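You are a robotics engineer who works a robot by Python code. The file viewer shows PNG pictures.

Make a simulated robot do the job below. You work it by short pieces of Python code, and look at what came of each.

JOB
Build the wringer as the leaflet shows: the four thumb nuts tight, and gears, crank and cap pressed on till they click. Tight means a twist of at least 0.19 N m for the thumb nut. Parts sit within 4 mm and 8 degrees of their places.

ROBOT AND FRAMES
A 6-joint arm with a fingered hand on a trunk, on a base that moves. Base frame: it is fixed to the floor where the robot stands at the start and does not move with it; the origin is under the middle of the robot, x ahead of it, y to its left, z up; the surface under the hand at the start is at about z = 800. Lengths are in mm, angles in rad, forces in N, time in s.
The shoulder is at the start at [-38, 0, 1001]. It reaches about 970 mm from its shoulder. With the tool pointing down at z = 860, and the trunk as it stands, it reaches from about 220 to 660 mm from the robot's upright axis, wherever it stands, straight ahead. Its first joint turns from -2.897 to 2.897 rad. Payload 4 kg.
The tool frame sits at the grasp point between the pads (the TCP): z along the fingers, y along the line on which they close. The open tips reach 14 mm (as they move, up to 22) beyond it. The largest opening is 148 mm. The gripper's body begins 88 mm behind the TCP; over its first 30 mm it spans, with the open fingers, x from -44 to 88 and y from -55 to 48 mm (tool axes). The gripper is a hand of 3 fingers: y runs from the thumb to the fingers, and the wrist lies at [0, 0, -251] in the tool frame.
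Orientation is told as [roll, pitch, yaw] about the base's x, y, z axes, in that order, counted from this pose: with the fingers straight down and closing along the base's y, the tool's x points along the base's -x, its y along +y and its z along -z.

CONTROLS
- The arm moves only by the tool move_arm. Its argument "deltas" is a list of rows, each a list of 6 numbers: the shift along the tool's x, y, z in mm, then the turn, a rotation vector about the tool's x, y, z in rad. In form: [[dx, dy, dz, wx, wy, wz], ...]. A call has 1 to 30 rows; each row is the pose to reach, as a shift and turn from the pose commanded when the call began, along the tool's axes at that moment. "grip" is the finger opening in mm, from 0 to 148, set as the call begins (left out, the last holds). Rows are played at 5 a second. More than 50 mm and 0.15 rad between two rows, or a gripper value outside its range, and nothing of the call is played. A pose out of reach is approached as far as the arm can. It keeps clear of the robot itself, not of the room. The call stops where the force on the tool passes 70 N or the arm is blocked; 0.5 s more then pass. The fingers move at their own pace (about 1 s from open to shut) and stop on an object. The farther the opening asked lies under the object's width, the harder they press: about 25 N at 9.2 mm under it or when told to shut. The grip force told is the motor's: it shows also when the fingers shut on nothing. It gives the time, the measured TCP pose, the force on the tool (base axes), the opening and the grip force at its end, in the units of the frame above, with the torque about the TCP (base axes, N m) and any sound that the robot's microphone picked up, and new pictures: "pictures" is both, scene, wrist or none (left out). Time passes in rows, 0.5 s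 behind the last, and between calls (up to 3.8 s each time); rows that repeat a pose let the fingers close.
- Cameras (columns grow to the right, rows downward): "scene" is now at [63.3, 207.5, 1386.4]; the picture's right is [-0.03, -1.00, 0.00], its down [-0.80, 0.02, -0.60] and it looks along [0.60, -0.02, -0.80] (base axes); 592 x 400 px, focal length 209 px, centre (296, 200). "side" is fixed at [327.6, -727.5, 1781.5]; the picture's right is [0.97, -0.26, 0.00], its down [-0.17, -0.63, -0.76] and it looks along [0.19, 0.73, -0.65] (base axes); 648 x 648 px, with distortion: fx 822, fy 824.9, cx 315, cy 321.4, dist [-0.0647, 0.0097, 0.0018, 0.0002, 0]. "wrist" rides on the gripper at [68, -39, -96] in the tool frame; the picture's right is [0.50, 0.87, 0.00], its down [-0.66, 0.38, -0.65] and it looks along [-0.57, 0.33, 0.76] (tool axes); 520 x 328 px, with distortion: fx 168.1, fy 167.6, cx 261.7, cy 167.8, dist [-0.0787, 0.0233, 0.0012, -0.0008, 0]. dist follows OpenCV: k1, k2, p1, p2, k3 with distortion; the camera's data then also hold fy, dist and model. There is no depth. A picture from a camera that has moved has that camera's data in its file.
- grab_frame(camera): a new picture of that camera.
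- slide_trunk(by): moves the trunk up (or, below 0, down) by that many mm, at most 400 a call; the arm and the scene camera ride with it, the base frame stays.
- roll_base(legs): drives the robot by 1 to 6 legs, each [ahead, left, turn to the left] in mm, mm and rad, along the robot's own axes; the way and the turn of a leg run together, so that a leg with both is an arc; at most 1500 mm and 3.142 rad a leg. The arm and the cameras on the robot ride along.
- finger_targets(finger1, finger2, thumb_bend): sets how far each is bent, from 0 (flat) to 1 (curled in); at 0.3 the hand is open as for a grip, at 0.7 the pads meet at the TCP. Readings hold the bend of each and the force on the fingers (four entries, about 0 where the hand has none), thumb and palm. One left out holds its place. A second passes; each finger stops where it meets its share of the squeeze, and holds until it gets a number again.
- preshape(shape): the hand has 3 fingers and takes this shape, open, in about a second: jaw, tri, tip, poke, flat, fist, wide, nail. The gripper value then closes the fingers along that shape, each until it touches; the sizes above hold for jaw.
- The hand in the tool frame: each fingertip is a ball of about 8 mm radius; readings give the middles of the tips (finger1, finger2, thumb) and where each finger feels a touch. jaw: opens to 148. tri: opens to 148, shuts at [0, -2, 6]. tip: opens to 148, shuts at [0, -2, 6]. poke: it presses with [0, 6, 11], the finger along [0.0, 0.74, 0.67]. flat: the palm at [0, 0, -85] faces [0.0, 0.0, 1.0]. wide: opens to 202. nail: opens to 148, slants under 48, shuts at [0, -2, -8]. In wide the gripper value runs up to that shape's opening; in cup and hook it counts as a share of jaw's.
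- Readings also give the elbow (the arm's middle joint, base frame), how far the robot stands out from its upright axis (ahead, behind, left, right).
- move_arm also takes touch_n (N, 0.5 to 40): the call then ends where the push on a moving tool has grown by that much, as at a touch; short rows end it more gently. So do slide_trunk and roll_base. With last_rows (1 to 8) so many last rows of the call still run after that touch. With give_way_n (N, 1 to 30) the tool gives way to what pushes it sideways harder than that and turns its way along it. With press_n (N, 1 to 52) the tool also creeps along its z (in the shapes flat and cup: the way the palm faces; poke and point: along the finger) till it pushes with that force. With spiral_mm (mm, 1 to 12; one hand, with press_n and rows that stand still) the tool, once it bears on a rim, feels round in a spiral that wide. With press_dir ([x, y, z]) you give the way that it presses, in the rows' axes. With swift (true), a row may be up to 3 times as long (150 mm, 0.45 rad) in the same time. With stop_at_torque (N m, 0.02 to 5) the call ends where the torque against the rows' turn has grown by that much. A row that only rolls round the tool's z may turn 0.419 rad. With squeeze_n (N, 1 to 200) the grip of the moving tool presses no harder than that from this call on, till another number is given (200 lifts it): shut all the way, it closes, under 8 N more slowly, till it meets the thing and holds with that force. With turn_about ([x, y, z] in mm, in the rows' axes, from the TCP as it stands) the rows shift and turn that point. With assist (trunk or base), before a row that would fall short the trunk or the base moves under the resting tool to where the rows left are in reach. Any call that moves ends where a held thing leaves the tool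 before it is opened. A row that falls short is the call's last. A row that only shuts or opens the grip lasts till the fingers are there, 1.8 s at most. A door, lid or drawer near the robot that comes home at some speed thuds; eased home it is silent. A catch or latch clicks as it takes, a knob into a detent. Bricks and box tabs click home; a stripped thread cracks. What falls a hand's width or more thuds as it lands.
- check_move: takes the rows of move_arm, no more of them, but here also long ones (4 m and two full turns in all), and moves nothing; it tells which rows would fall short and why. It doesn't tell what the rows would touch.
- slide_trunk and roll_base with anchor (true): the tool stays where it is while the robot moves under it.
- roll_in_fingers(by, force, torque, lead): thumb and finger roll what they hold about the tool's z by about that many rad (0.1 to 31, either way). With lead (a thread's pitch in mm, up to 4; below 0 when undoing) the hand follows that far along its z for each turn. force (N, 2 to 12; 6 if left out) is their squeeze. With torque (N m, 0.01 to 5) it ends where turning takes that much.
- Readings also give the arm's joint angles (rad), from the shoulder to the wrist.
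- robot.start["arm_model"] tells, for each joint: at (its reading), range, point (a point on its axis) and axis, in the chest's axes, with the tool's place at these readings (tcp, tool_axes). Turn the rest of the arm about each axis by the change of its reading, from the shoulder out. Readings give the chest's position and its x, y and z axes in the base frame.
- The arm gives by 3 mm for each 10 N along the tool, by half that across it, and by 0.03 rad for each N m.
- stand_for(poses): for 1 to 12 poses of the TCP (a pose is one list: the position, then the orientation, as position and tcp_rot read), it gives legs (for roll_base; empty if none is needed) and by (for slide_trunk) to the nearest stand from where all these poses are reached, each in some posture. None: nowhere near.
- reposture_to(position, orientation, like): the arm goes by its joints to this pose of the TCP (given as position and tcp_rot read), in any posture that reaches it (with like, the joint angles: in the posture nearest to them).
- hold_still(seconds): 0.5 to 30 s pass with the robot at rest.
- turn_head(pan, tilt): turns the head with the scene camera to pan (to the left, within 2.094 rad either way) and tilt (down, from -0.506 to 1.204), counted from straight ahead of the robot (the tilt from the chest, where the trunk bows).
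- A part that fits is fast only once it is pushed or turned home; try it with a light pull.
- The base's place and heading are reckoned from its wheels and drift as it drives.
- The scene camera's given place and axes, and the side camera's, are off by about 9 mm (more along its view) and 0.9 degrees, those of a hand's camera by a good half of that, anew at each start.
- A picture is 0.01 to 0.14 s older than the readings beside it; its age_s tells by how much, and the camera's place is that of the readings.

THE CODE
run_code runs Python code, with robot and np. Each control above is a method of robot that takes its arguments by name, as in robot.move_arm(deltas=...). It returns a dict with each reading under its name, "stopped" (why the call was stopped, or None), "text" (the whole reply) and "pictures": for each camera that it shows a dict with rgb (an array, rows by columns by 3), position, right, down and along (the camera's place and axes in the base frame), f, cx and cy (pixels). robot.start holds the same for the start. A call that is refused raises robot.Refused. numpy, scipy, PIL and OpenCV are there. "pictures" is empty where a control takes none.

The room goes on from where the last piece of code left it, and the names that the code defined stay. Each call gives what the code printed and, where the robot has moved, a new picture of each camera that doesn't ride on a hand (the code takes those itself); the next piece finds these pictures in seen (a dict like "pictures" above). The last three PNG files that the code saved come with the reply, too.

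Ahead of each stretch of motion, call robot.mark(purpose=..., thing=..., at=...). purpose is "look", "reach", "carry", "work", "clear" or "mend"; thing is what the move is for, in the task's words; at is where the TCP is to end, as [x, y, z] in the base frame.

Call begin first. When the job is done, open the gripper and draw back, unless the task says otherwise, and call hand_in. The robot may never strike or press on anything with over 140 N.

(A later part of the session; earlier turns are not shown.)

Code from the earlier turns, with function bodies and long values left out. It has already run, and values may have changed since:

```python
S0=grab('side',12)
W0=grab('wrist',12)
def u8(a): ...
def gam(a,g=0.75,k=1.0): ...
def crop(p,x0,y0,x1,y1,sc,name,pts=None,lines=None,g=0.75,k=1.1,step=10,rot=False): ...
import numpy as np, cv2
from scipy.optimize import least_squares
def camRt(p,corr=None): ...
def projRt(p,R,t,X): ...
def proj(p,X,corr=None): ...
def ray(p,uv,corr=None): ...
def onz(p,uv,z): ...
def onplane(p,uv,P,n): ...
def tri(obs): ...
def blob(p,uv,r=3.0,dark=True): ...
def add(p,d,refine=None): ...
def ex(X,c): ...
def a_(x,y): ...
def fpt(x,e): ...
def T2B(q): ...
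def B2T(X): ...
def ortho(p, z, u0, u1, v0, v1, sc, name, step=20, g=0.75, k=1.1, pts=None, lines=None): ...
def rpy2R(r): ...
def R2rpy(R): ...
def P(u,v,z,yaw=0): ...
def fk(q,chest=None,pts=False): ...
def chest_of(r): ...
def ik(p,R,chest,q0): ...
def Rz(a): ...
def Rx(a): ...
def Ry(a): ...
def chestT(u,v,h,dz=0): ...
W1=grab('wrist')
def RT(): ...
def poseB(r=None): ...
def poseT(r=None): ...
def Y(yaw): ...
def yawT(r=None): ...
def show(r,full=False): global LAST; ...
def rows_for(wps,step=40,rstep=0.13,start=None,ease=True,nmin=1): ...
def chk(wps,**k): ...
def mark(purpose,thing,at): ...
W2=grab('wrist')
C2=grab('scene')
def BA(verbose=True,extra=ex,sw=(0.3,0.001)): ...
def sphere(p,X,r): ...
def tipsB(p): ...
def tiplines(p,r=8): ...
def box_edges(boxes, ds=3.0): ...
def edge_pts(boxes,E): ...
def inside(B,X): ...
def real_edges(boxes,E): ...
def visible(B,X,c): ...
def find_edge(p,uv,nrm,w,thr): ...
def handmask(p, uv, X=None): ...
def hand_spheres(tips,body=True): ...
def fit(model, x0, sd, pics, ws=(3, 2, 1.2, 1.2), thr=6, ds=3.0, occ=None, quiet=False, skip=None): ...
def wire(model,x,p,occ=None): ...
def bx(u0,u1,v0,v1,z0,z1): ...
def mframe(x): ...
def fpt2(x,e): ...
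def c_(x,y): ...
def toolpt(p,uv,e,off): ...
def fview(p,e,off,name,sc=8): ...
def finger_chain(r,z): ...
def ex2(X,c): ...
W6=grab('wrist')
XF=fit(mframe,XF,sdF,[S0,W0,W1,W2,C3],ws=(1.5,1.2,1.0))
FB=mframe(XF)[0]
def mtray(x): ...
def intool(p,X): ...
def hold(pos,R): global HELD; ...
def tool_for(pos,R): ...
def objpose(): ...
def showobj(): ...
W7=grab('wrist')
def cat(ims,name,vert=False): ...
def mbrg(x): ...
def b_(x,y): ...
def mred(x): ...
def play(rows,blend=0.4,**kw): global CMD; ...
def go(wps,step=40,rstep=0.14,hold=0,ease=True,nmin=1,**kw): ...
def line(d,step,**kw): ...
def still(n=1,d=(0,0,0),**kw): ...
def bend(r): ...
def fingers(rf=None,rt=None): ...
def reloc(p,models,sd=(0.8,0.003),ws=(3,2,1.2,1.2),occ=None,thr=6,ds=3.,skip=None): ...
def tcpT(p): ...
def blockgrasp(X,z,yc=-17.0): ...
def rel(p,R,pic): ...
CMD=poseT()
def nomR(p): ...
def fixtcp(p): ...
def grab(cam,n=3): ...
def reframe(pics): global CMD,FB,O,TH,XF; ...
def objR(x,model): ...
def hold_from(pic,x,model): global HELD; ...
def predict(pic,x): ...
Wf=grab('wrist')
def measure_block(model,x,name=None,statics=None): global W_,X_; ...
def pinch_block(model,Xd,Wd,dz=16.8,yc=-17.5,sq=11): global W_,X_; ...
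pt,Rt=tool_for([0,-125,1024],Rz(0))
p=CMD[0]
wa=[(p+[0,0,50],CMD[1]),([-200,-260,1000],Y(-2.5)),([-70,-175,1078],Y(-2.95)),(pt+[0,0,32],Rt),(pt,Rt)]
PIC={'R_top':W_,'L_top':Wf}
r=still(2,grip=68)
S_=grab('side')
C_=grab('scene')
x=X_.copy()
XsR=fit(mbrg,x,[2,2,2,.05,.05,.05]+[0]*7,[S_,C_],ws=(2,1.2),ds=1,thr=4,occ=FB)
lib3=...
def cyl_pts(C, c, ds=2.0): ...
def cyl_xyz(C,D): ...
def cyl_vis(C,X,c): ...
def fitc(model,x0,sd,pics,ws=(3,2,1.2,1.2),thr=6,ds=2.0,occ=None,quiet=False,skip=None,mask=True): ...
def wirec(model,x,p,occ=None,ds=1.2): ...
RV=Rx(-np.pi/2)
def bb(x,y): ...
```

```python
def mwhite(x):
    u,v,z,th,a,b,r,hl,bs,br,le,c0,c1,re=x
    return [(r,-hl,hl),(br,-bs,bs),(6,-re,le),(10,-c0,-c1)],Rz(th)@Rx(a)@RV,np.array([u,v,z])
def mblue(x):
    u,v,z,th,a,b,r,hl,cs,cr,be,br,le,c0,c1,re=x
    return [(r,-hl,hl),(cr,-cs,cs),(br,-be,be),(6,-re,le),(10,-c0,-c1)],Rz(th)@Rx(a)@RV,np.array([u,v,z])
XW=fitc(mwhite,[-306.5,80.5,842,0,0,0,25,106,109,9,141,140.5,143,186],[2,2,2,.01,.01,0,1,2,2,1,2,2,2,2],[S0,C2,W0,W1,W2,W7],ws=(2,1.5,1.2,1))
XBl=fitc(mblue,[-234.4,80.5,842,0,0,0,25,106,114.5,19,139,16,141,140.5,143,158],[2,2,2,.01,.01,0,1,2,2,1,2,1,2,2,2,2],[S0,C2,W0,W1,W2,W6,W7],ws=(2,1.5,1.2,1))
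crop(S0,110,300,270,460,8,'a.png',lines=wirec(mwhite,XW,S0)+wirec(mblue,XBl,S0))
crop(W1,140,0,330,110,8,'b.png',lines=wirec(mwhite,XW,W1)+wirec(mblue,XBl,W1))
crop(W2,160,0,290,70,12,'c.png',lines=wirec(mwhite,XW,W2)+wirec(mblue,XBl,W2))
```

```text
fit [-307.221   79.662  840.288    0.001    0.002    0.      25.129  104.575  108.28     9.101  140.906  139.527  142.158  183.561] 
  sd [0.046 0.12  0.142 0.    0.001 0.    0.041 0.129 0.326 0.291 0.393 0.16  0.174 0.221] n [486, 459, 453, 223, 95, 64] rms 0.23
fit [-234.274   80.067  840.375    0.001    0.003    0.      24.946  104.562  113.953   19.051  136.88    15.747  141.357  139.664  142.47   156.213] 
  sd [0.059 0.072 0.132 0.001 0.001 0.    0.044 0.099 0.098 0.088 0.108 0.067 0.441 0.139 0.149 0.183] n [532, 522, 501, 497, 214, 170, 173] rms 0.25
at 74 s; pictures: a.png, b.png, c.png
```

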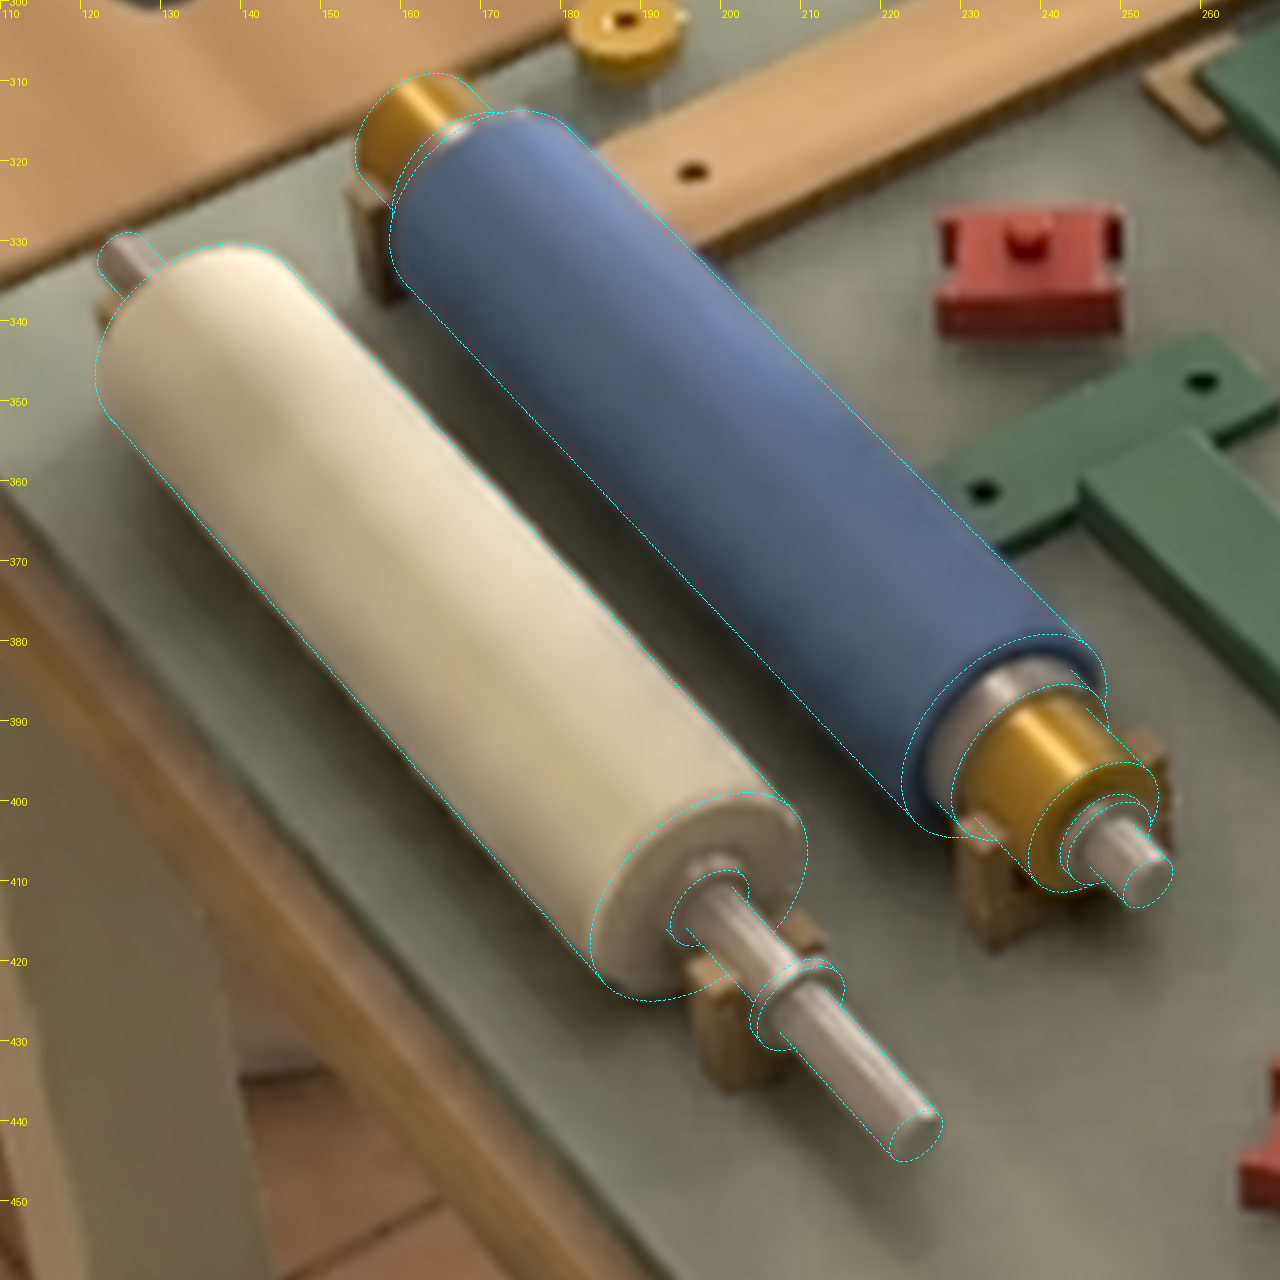

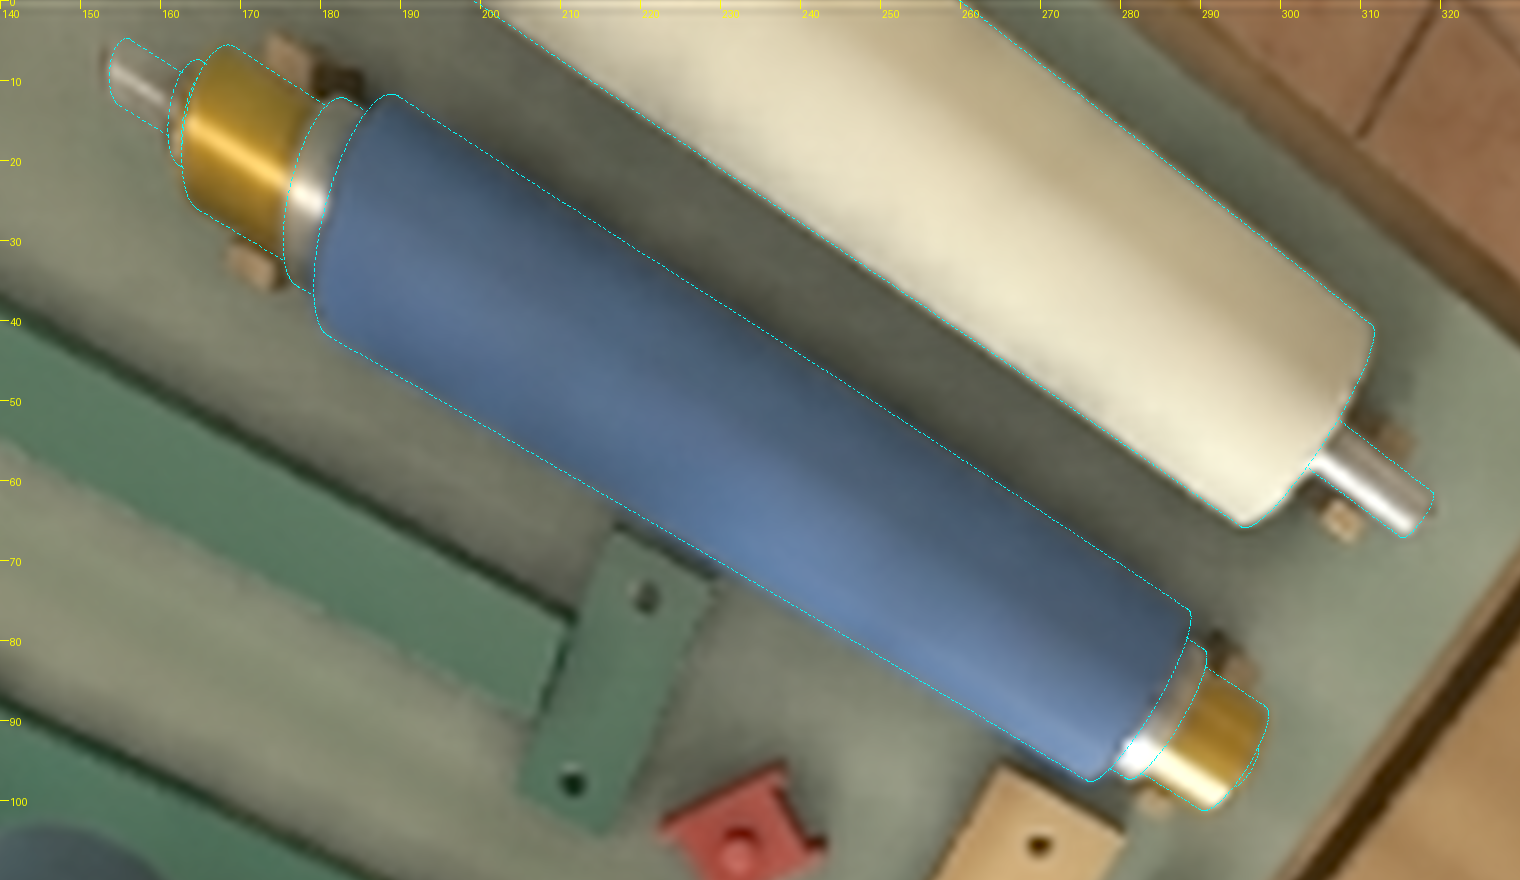

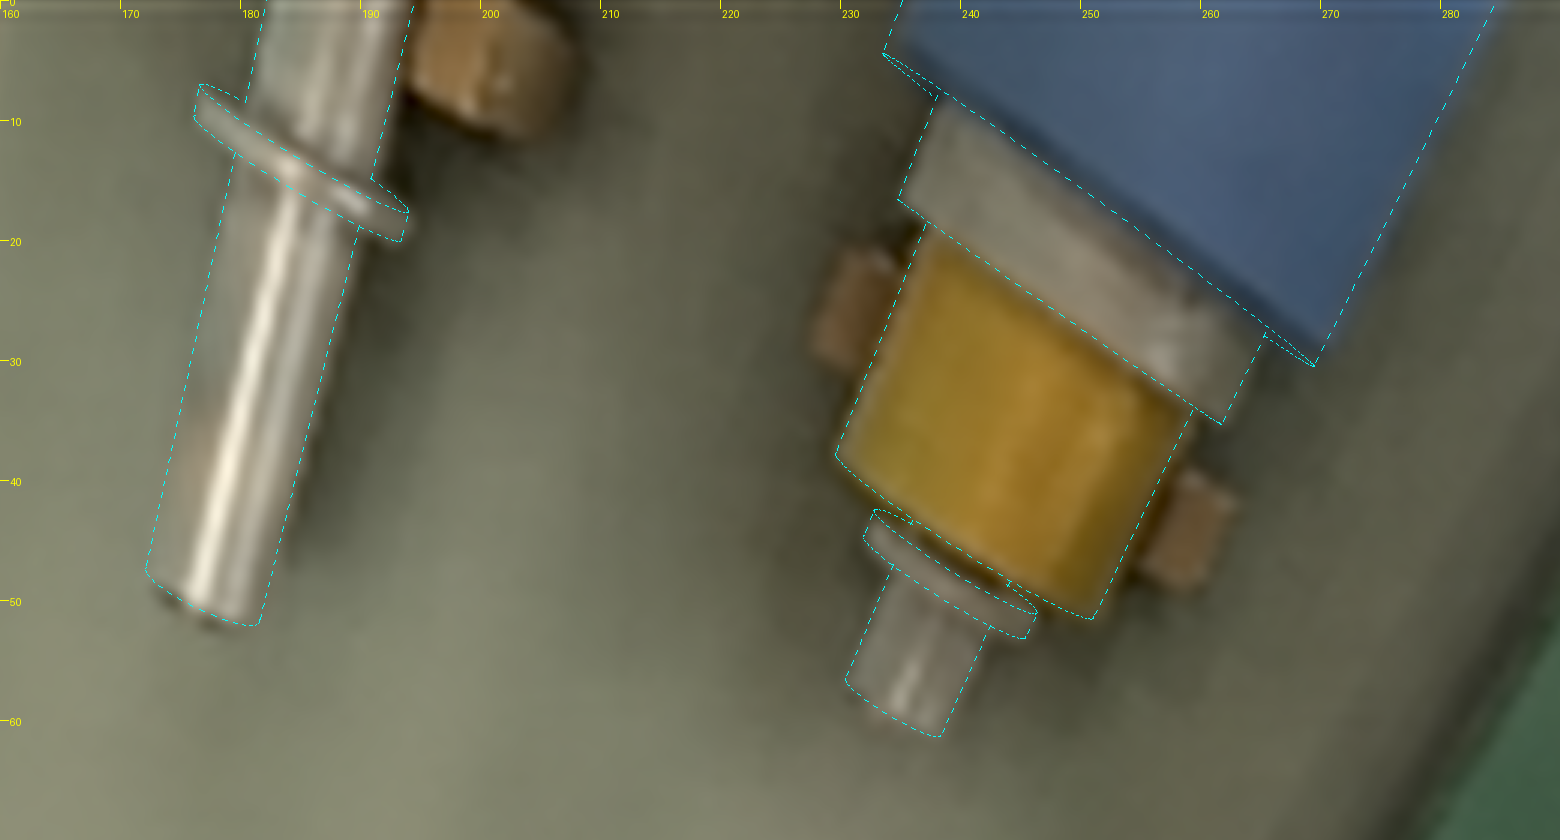

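```python
p=CMD[0]; pg=np.array([XW[0]+10,78.5,842.5]); Rg=Y(-np.pi/2)
mark('reach','white roller',pg)
wa=[(p+[0,0,60],CMD[1]),(p+[-3,2,118],Y(-np.pi)),([-130,-60,1060],Y(-2.5)),([-270,60,960],Y(-1.7)),(pg+[0,0,55],Rg)]
chk(wa); go(wa,grip=88,squeeze_n=25)
W_=grab('wrist'); PIC['white_hover']=W_
X_=fitc(mwhite,XW,[3,3,1,.02,.01]+[0]*9,[W_],ws=(5,3,2,1.2)); print(intool(W_,X_[:3]))
Xb_=fitc(mblue,XBl,[3,3,1,.02,.01]+[0]*11,[W_],ws=(5,3,2,1.2)); print(intool(W_,Xb_[:3]))
crop(W_,0,0,520,328,3,'a.png',lines=wirec(mwhite,X_,W_)+wirec(mblue,Xb_,W_),step=20)
```

```text
18 every row is in reach
fingertips at the last pose, as now bent (base frame): [[348.0, 335.0, 891.0], [376.0, 272.0, 892.0], [302.0, 279.0, 890.0]]
t 78.1 T [-298.2   78.7  895.7] rpy [ 0.002  0.    -1.567] F [0.2 0.3 0.5] M [0.04 0.01 0.01] open 88.0 gf 0.0 stop None
   tips [[45.0, 25.6, 5.3], [-45.3, 26.3, 5.8], [0.0, -52.5, 6.1]] bend [0.46, 0.46, 0.46] ff [0.1, 0.0, 0.1, 0.0, 0.0, 0.0] q [-0.7  -0.1   2.34 -0.19  0.77  0.83]
    joints allow a turn about the tool's z of [2.094, -3.84]
fit [-306.588   80.804  838.896    0.003    0.004    0.      25.129  104.575  108.28     9.101  140.906  139.527  142.158  183.561] 
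  sd [0.039 0.063 0.127 0.001 0.002 0.    0.    0.    0.    0.    0.    0.    0.    0.   ] n [331] rms 0.23
[ 1.18108497 -9.85530862 56.37031123]
fit [-233.835   80.851  840.052    0.002   -0.001    0.      24.946  104.562  113.953   19.051  136.88    15.747  141.357  139.664  142.47   156.213] 
  sd [0.107 0.067 0.157 0.001 0.001 0.    0.    0.    0.    0.    0.    0.    0.    0.    0.    0.   ] n [346] rms 0.29
[ 1.0479087  62.89941368 55.33502419]
at 78 s; pictures: scene, side, a.png
```

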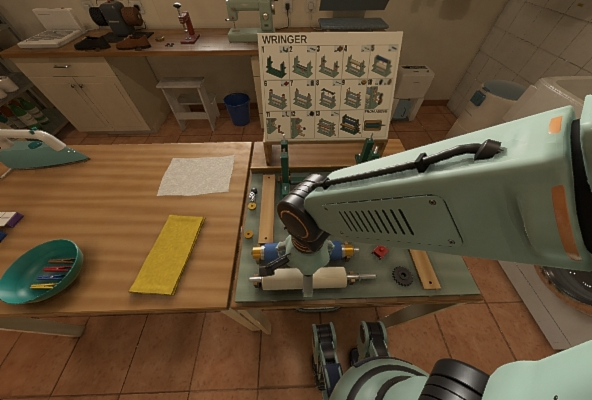

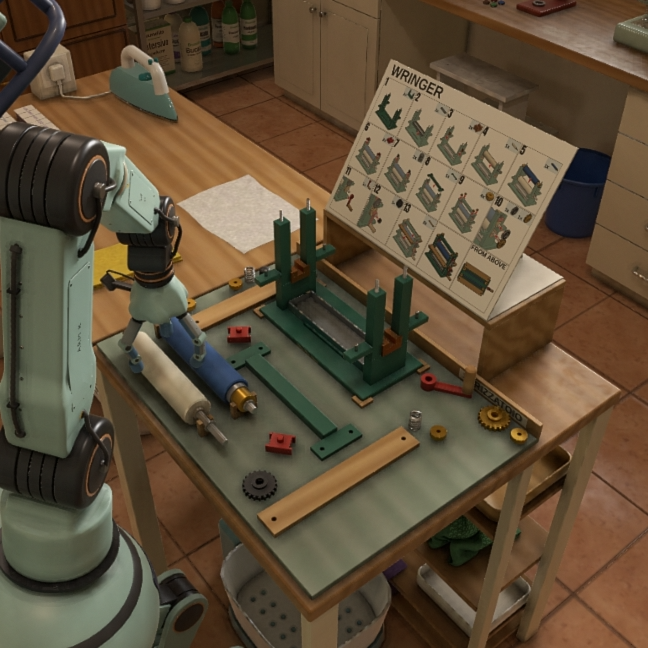

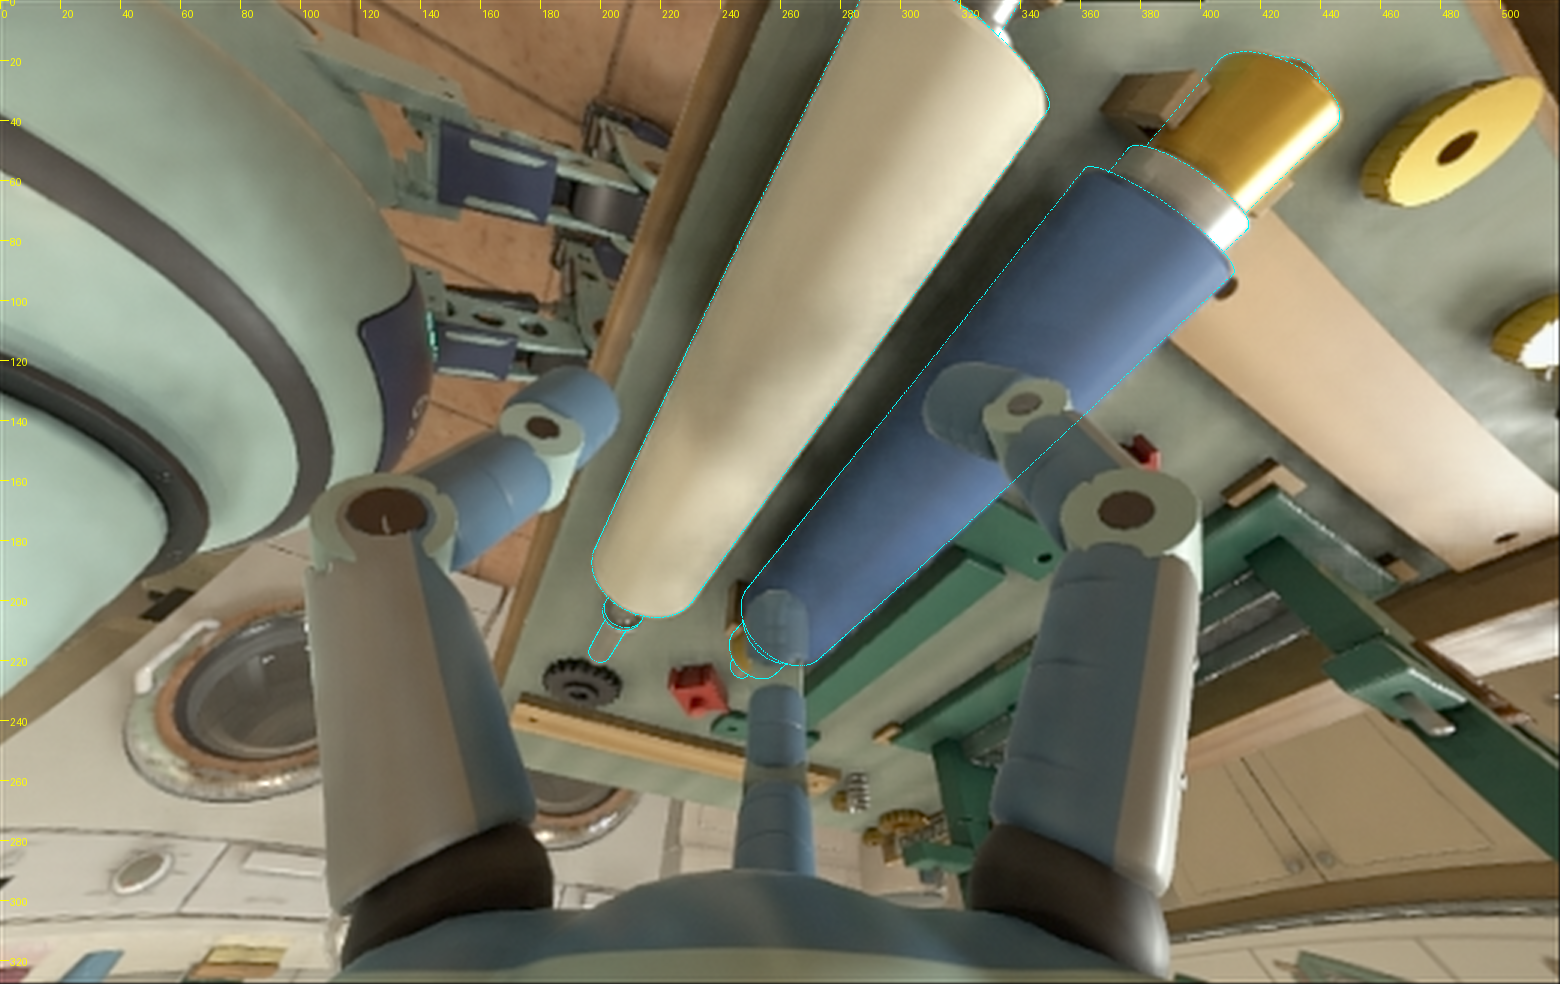

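```python
r=go([rel(X_[:3]+[10,-2.5,3],Y(-np.pi/2),W_)],step=5,ease=False,touch_n=3)
if not r['stopped']:
    r=still(3,grip=45,squeeze_n=25)
W_=grab('wrist')
X_=fitc(mwhite,X_,[3,3,2,.02,.02]+[0]*9,[W_],ws=(5,3,2,1.2)); print(intool(W_,X_[:3]))
crop(W_,0,0,520,328,3,'a.png',lines=wirec(mwhite,X_,W_),step=20)
```

```text
t 80.6 T [-297.6   77.5  843.6] rpy [ 0.002  0.    -1.569] F [0.3 0.4 0.9] M [ 0.04 -0.02  0.03] open 88.0 gf 0.0 stop None
   tips [[45.0, 25.6, 5.3], [-45.3, 26.3, 5.8], [0.0, -52.5, 6.1]] bend [0.46, 0.46, 0.46] ff [0.0, 0.0, 0.0, 0.0, 0.0, 0.1] q [-0.68  0.01  2.4  -0.22  0.59  0.86]
    joints allow a turn about the tool's z of [2.094, -3.84]
t 82.0 T [-296.5   76.9  843.2] rpy [ 0.002  0.    -1.569] F [2.9 0.1 0.2] M [-0.06 -0.04 -0.03] open 56.3 gf 24.7 stop None
   tips [[22.1, 20.0, 3.1], [-22.1, 19.5, 3.0], [-0.5, -39.4, 6.2]] bend [0.6, 0.59, 0.53] ff [14.5, 13.7, 0.0, 0.1, 25.8, 0.0] q [-0.68  0.02  2.4  -0.23  0.58  0.86]
    mean force [1.49, 0.49, -0.04]
    touch [[21.7, 15.0, 3.3], [-21.8, 15.1, 2.5], [0.7, -33.9, 5.2]]
    joints allow a turn about the tool's z of [2.094, -3.84]
fit [-307.139   79.781  838.678    0.003    0.007    0.      25.129  104.575  108.28     9.101  140.906  139.527  142.158  183.561] 
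  sd [0.033 0.103 0.063 0.    0.001 0.    0.    0.    0.    0.    0.    0.    0.    0.   ] n [264] rms 0.23
[  1.80094358 -10.41286728   2.49996584]
at 82 s; pictures: scene, side, a.png
```

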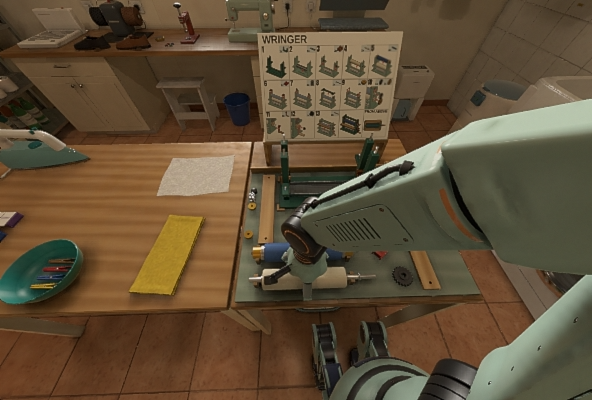

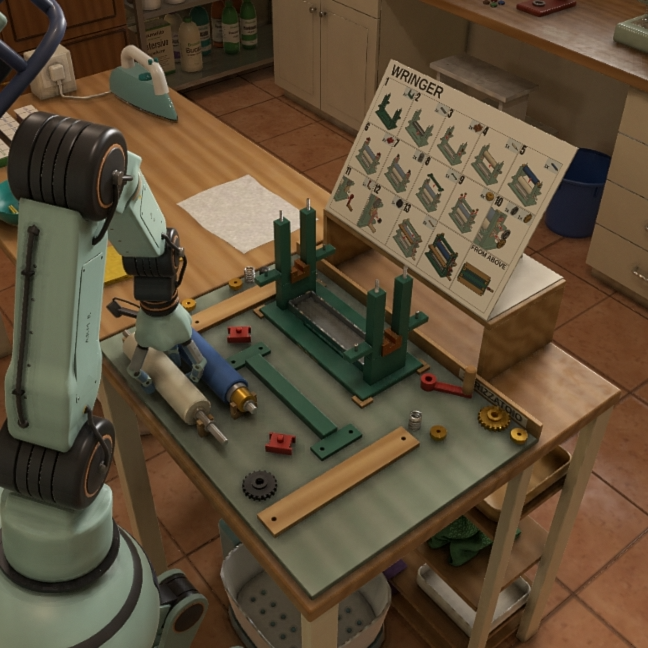

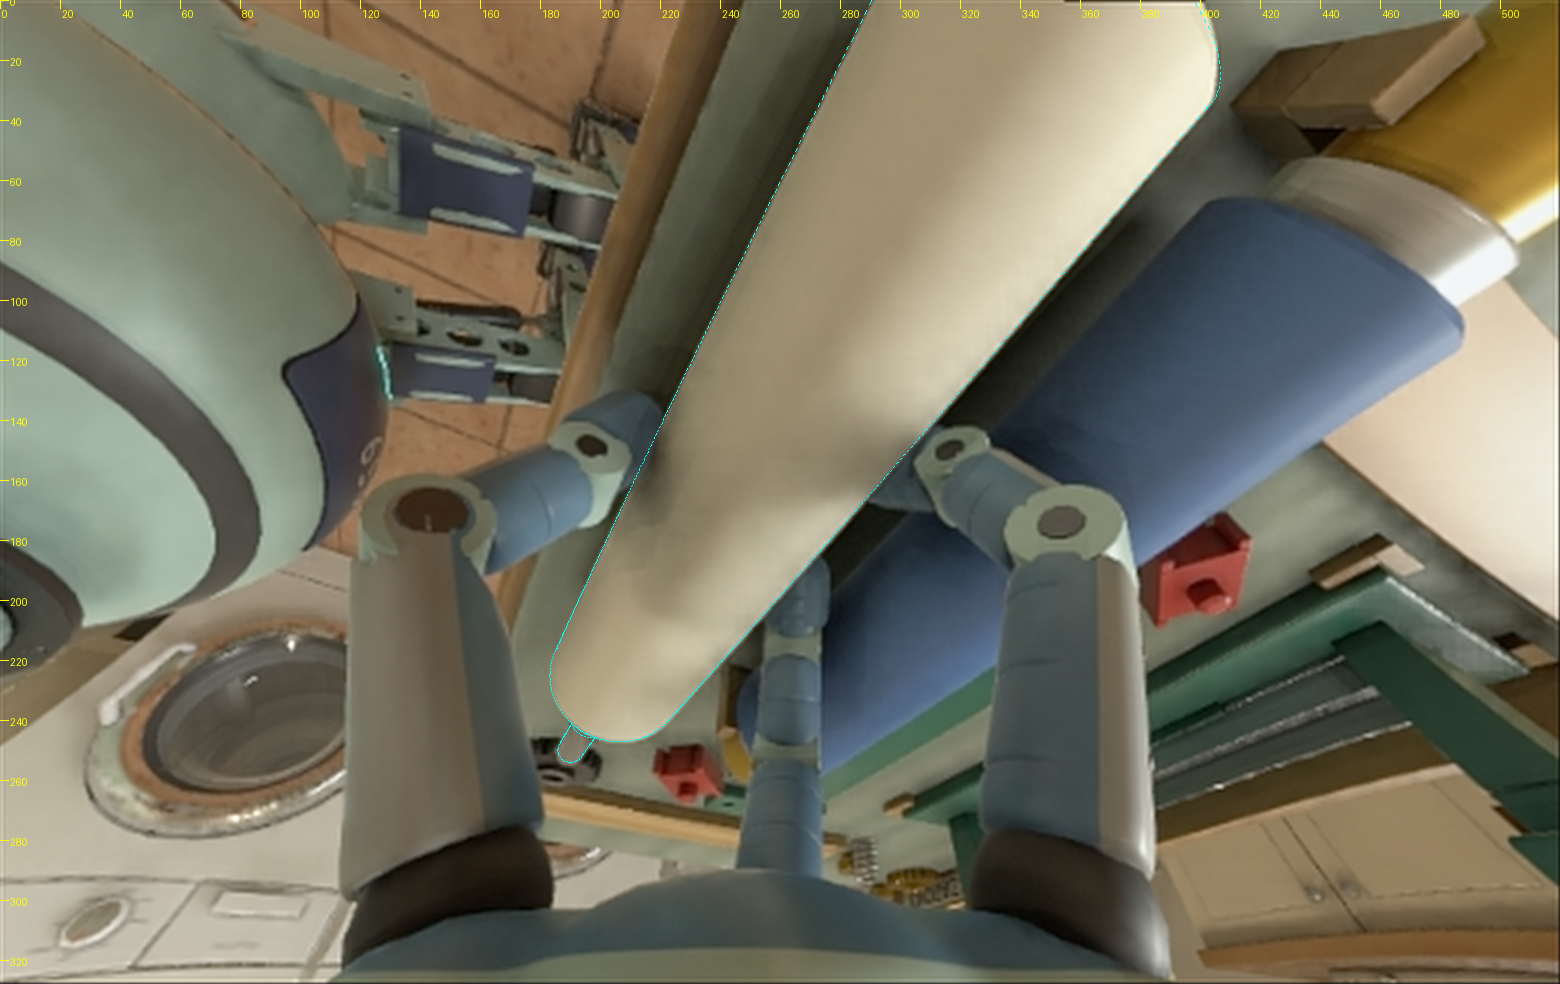

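```python
def hold_cyl(pic,x):
    global HELD
    p,Rt=tcpT(pic); HELD=(Rt.T@(np.array(x[:3])-p),Rt.T@Rz(x[3])@Rx(x[4]))
def predc(pic,x):
    x=predict(pic,x); x[5]=0; return x
hold_cyl(W_,X_)
mark('carry','white roller',[10,-3,901])
r=go([(CMD[0]+[0,0,45],CMD[1])],step=12)
W_=grab('wrist')
X_=fitc(mwhite,predc(W_,X_),[3,3,3,.03,.03]+[0]*9,[W_],ws=(5,3,2,1.2)); print(intool(W_,X_[:3]))
hold_cyl(W_,X_)
```

```text
t 83.4 T [-297.1   76.6  888.4] rpy [ 0.004  0.    -1.569] F [-0.3  0.3 -6.2] M [-0.04 -0.04 -0.03] open 55.4 gf 24.9 stop None
   tips [[19.9, 19.6, 3.1], [-20.7, 20.1, 3.1], [-0.5, -39.4, 6.2]] bend [0.6, 0.6, 0.53] ff [14.4, 13.5, 0.0, 0.0, 28.2, 0.0] q [-0.7  -0.09  2.35 -0.19  0.74  0.83]
    touch [[20.4, 15.4, 3.4], [-20.5, 15.7, 2.5], [0.2, -35.1, 5.0]]
    joints allow a turn about the tool's z of [2.094, -3.84]
fit [-309.696   78.379  885.954   -0.001    0.006    0.      25.129  104.575  108.28     9.101  140.906  139.527  142.158  183.561] 
  sd [0.036 0.087 0.062 0.001 0.001 0.    0.    0.    0.    0.    0.    0.    0.    0.   ] n [259] rms 0.24
[  1.77106414 -10.5904493    2.48478686]
at 83 s; pictures: scene, side
```

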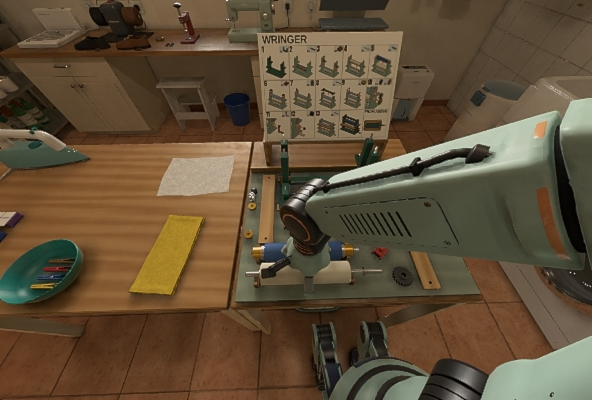

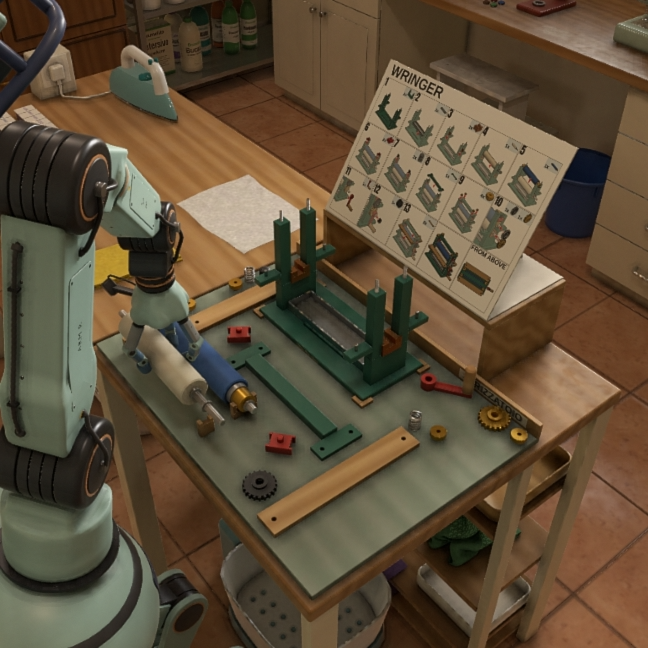

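```python
I3=np.eye(3)
wa=[tool_for([-235,35,1010],I3),tool_for([-90,0,1076],I3),tool_for([0,-1,1066],I3),tool_for([0,-1,1030],I3)]
chk(wa); go(wa,step=35)
def measure_roller(model,x,name=None,statics=None):
    global W_,X_,S_,C_
    W_=grab('wrist'); S_=grab('side'); C_=grab('scene'); z=[0]*(len(x)-5)
    reloc(W_,statics or [mframe(XF)],ws=(4,3,2,1.2),skip=lambda X:hidden_by(W_,X,model,predc(W_,x)))
    X_=fitc(model,predc(W_,x),[3,3,3,.03,.03]+z,[W_],ws=(4,3,2,1.2),occ=FB,quiet=True); print('wrist',X_[:5].round(3),'in tool',intool(W_,X_[:3]).round(2))
    Xe=fitc(model,X_,[3,3,3,.03,.03]+z,[S_,C_],ws=(2,1.2),occ=FB,quiet=True); print('ext  ',Xe[:5].round(3))
    hold_cyl(W_,X_)
    if name: crop(W_,0,0,520,328,3,name,lines=wirec(model,X_,W_,FB)+wire(mframe,XF,W_),step=20)
    return X_
def hidden_by(p,XT,model,x):
    C,R,t=model(x); C=[(r+1.5,a,b) for r,a,b in C]; c=R.T@(B2T(camRt(p)[1])-t); return ~cyl_vis(C,(XT-t)@R,c)
measure_roller(mwhite,X_)
if np.abs(X_[:2]-[0,-1]).max()<5:
    go([rel(*tool_for([0,-1,990],I3),W_),rel(*tool_for([0,-1,922],I3),W_)],step=22)
    measure_roller(mwhite,X_,'a.png')
    crop(S_,260,220,440,400,7,'b.png',lines=wirec(mwhite,X_,S_,FB)+wire(mbrg,XsR,S_,FB))
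```

```text
13 every row is in reach
fingertips at the last pose, as now bent (base frame): [[671.0, 366.0, 1028.0], [686.0, 329.0, 1029.0], [624.0, 325.0, 1026.0]]
t 86.7 T [  10.    -3.5 1031.8] rpy [ 0.005 -0.003 -1.569] F [ 0.8 -0.6 -5.5] M [ 0.02 -0.06  0.03] open 54.8 gf 24.6 stop None
   tips [[18.7, 18.7, 3.0], [-18.6, 19.3, 3.6], [-0.5, -39.4, 6.2]] bend [0.61, 0.62, 0.53] ff [15.5, 14.9, 0.0, 0.1, 30.7, 0.1] q [-0.21  0.35  1.18 -0.05  1.41  0.22]
    touch [[18.9, 14.1, 2.1], [-18.0, 14.2, 2.1], [-0.6, -34.7, 5.5]]
    joints allow a turn about the tool's z of [2.793, -3.142]
reloc n 206 rms 0.51 dTCP [ 1.18 -0.49 -0.14] drot [0.003  0.0084 0.0016]
wrist [  -1.574   -2.528 1029.316    0.      -0.003] in tool [  1.92 -11.23   2.5 ]
ext   [  -0.312   -1.772 1029.615   -0.002   -0.007]
t 88.4 T [ 12.2  -2.8 925.5] rpy [ 0.005 -0.003 -1.569] F [-0.4 -0.1 -6.3] M [ 0.03 -0.03 -0.01] open 54.3 gf 25.4 stop None
   tips [[17.9, 17.7, 3.5], [-17.6, 18.0, 3.4], [-0.3, -40.7, 5.8]] bend [0.62, 0.62, 0.53] ff [15.7, 15.4, 0.0, 0.0, 31.5, 0.0] q [-0.2   0.42  1.38 -0.05  1.14  0.23]
    touch [[17.4, 14.3, 2.0], [-17.8, 13.7, 2.4], [0.1, -35.8, 4.9]]
    joints allow a turn about the tool's z of [2.793, -3.142]
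reloc n 288 rms 0.57 dTCP [-0.49 -1.46  0.5 ] drot [0.0028 0.0041 0.0025]
wrist [  0.833  -2.12  922.939   0.007  -0.002] in tool [  1.78 -11.73   2.51]
ext   [  1.73   -0.892 922.646   0.004  -0.002]
at 88 s; pictures: scene, side, a.png, b.png
```

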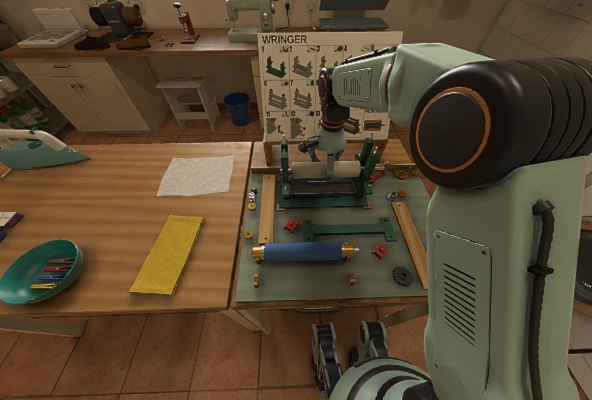

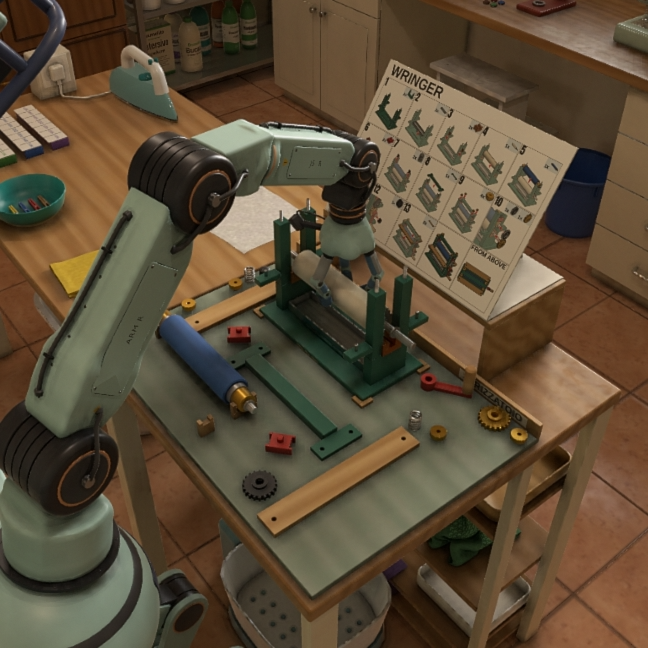

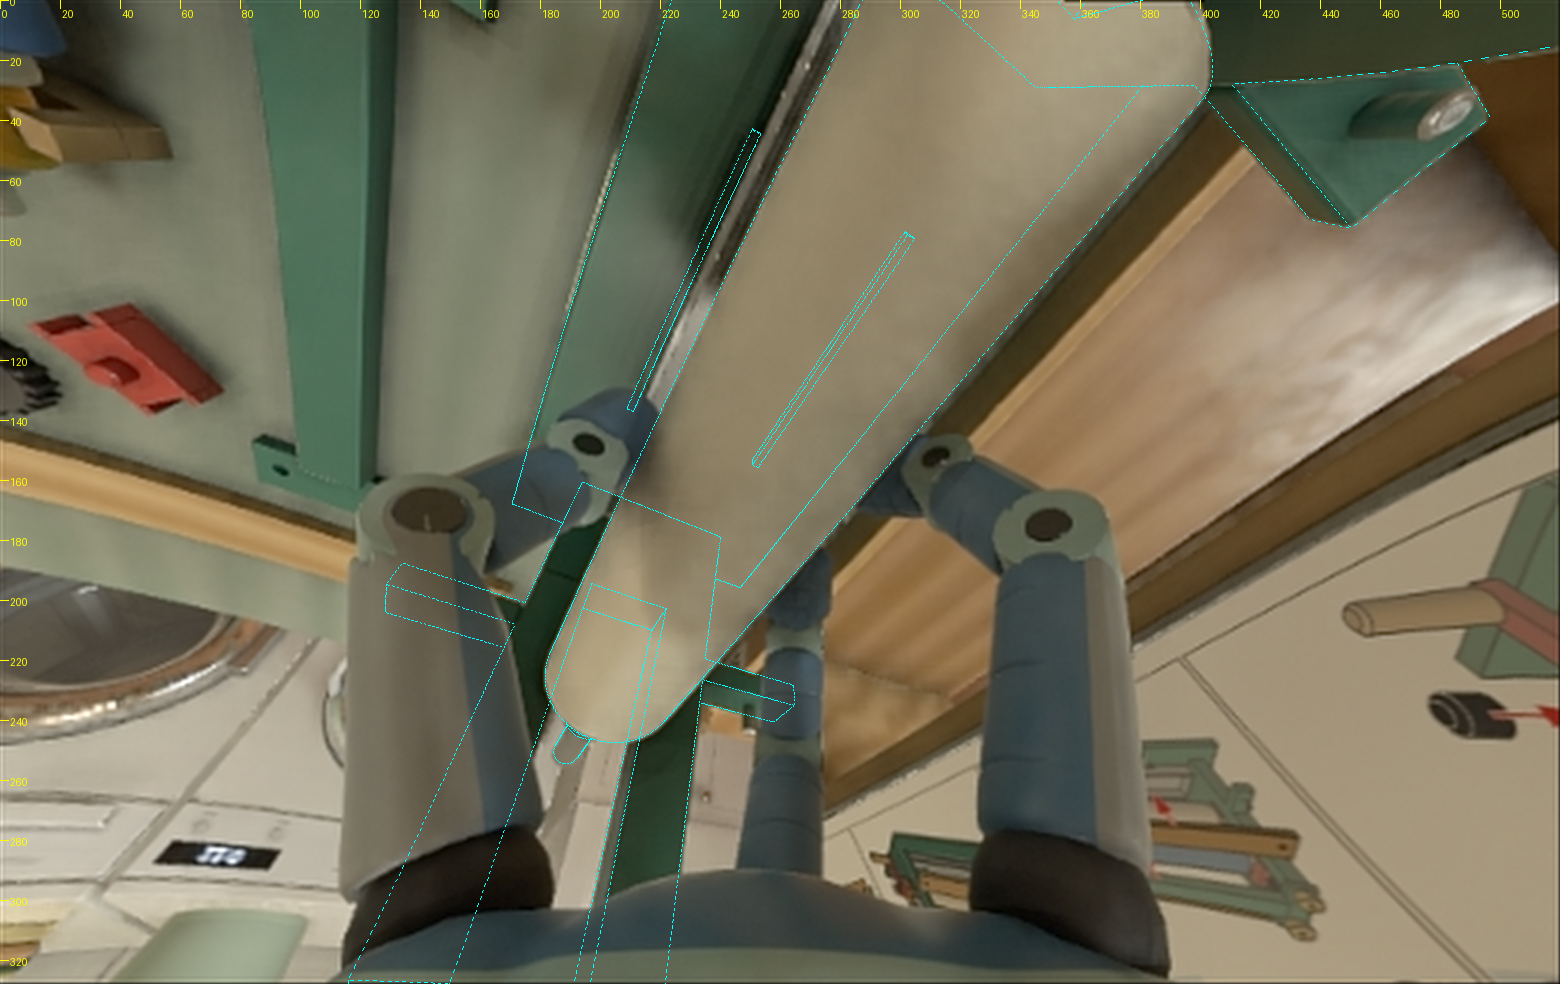

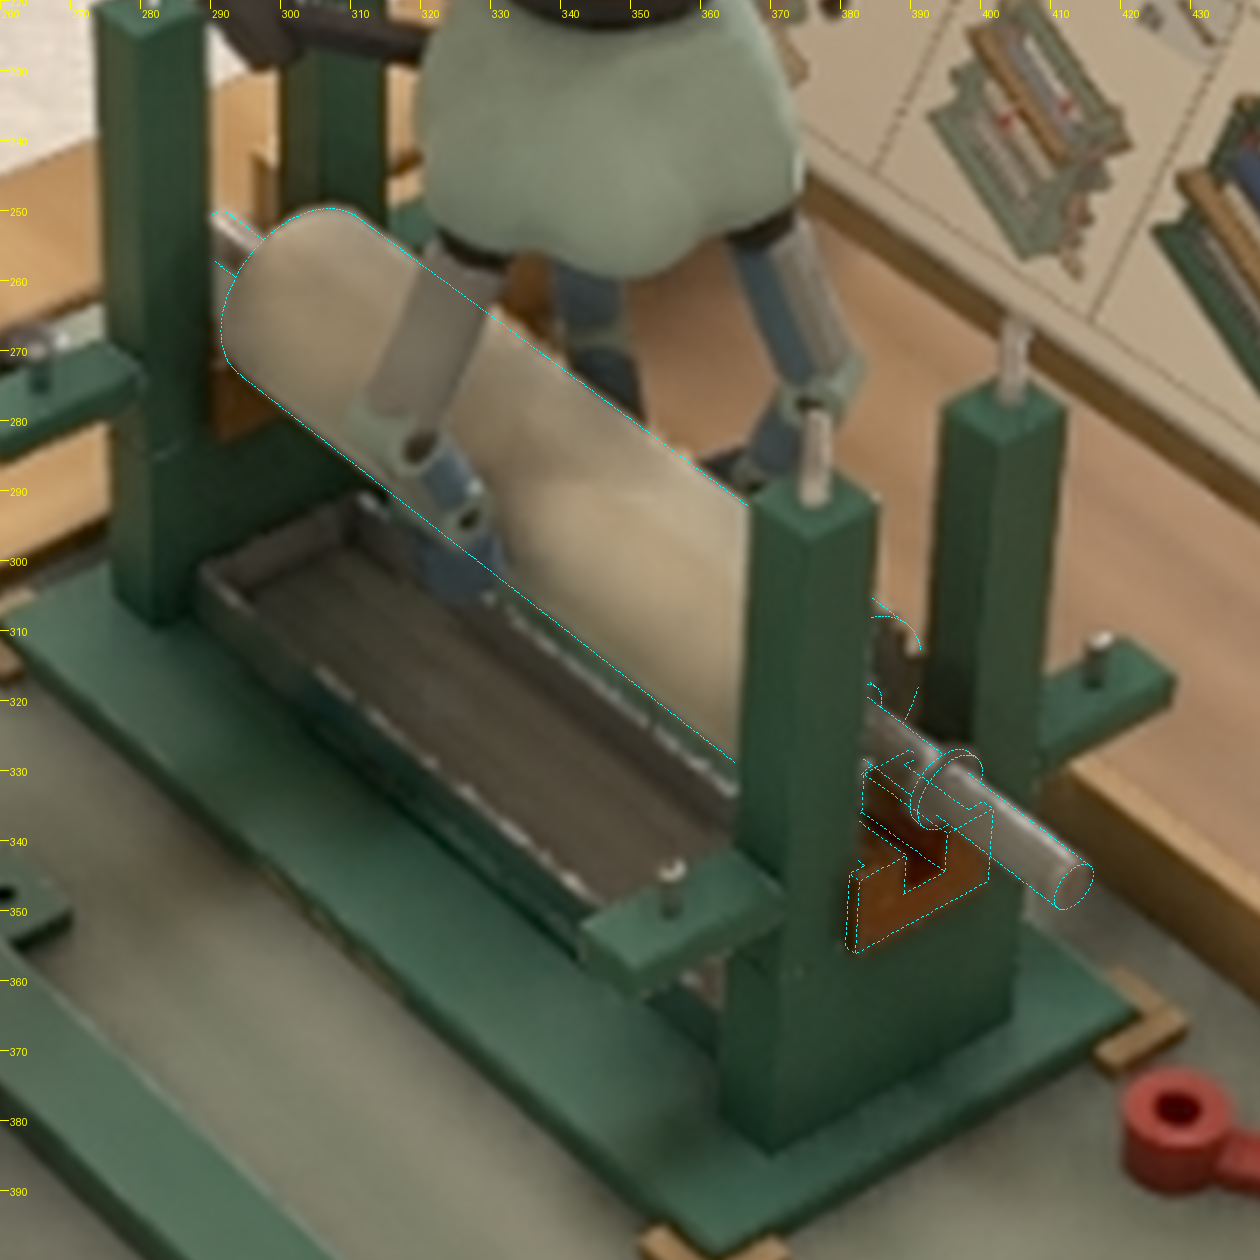

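```python
xm=X_.copy(); xm[:5]=[1.3,-1.5,922.8,0.005,-0.002]; hold_cyl(W_,xm)
r=go([rel(*tool_for([0.1,-1.0,917],I3),W_),rel(*tool_for([0.1,-1.0,894],I3),W_)],step=1.6,ease=False,touch_n=5)
measure_roller(mwhite,X_)
crop(S_,350,290,440,380,13,'b.png',lines=wirec(mwhite,X_,S_,FB))
```

```text
t 93.0 T [ 12.1  -3.  899.2] rpy [ 0.005 -0.003 -1.577] F [-0.8 -0.8 -5.4] M [ 0.02 -0.02  0.05] open 53.7 gf 24.7 stop stopped in row 19: the force on the tool changed by as much as was asked; the commanded pose now lies on the row's line, as far along as the tool got
   tips [[16.5, 18.9, 2.1], [-16.3, 19.5, 2.2], [-0.3, -40.7, 5.8]] bend [0.62, 0.62, 0.53] ff [13.5, 13.8, 0.1, 0.0, 28.1, 0.0] q [-0.2   0.44  1.42 -0.05  1.08  0.24]
    touch [[17.0, 14.7, 2.3], [-16.6, 13.9, 3.0], [-0.5, -35.2, 4.9]]
    joints allow a turn about the tool's z of [2.793, -3.142]
    stopped in row 19 the force on the tool changed by as much as was asked; the commanded pose now lies on the row's line, as far along as the tool got
reloc n 249 rms 0.42 dTCP [ 0.23 -0.5   0.15] drot [0.0014 0.0026 0.0016]
wrist [  0.54   -0.359 897.561  -0.      0.003] in tool [  1.86 -11.61   2.23]
ext   [  1.119   0.408 897.479  -0.001   0.002]
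at 93 s; pictures: scene, side, b.png
```

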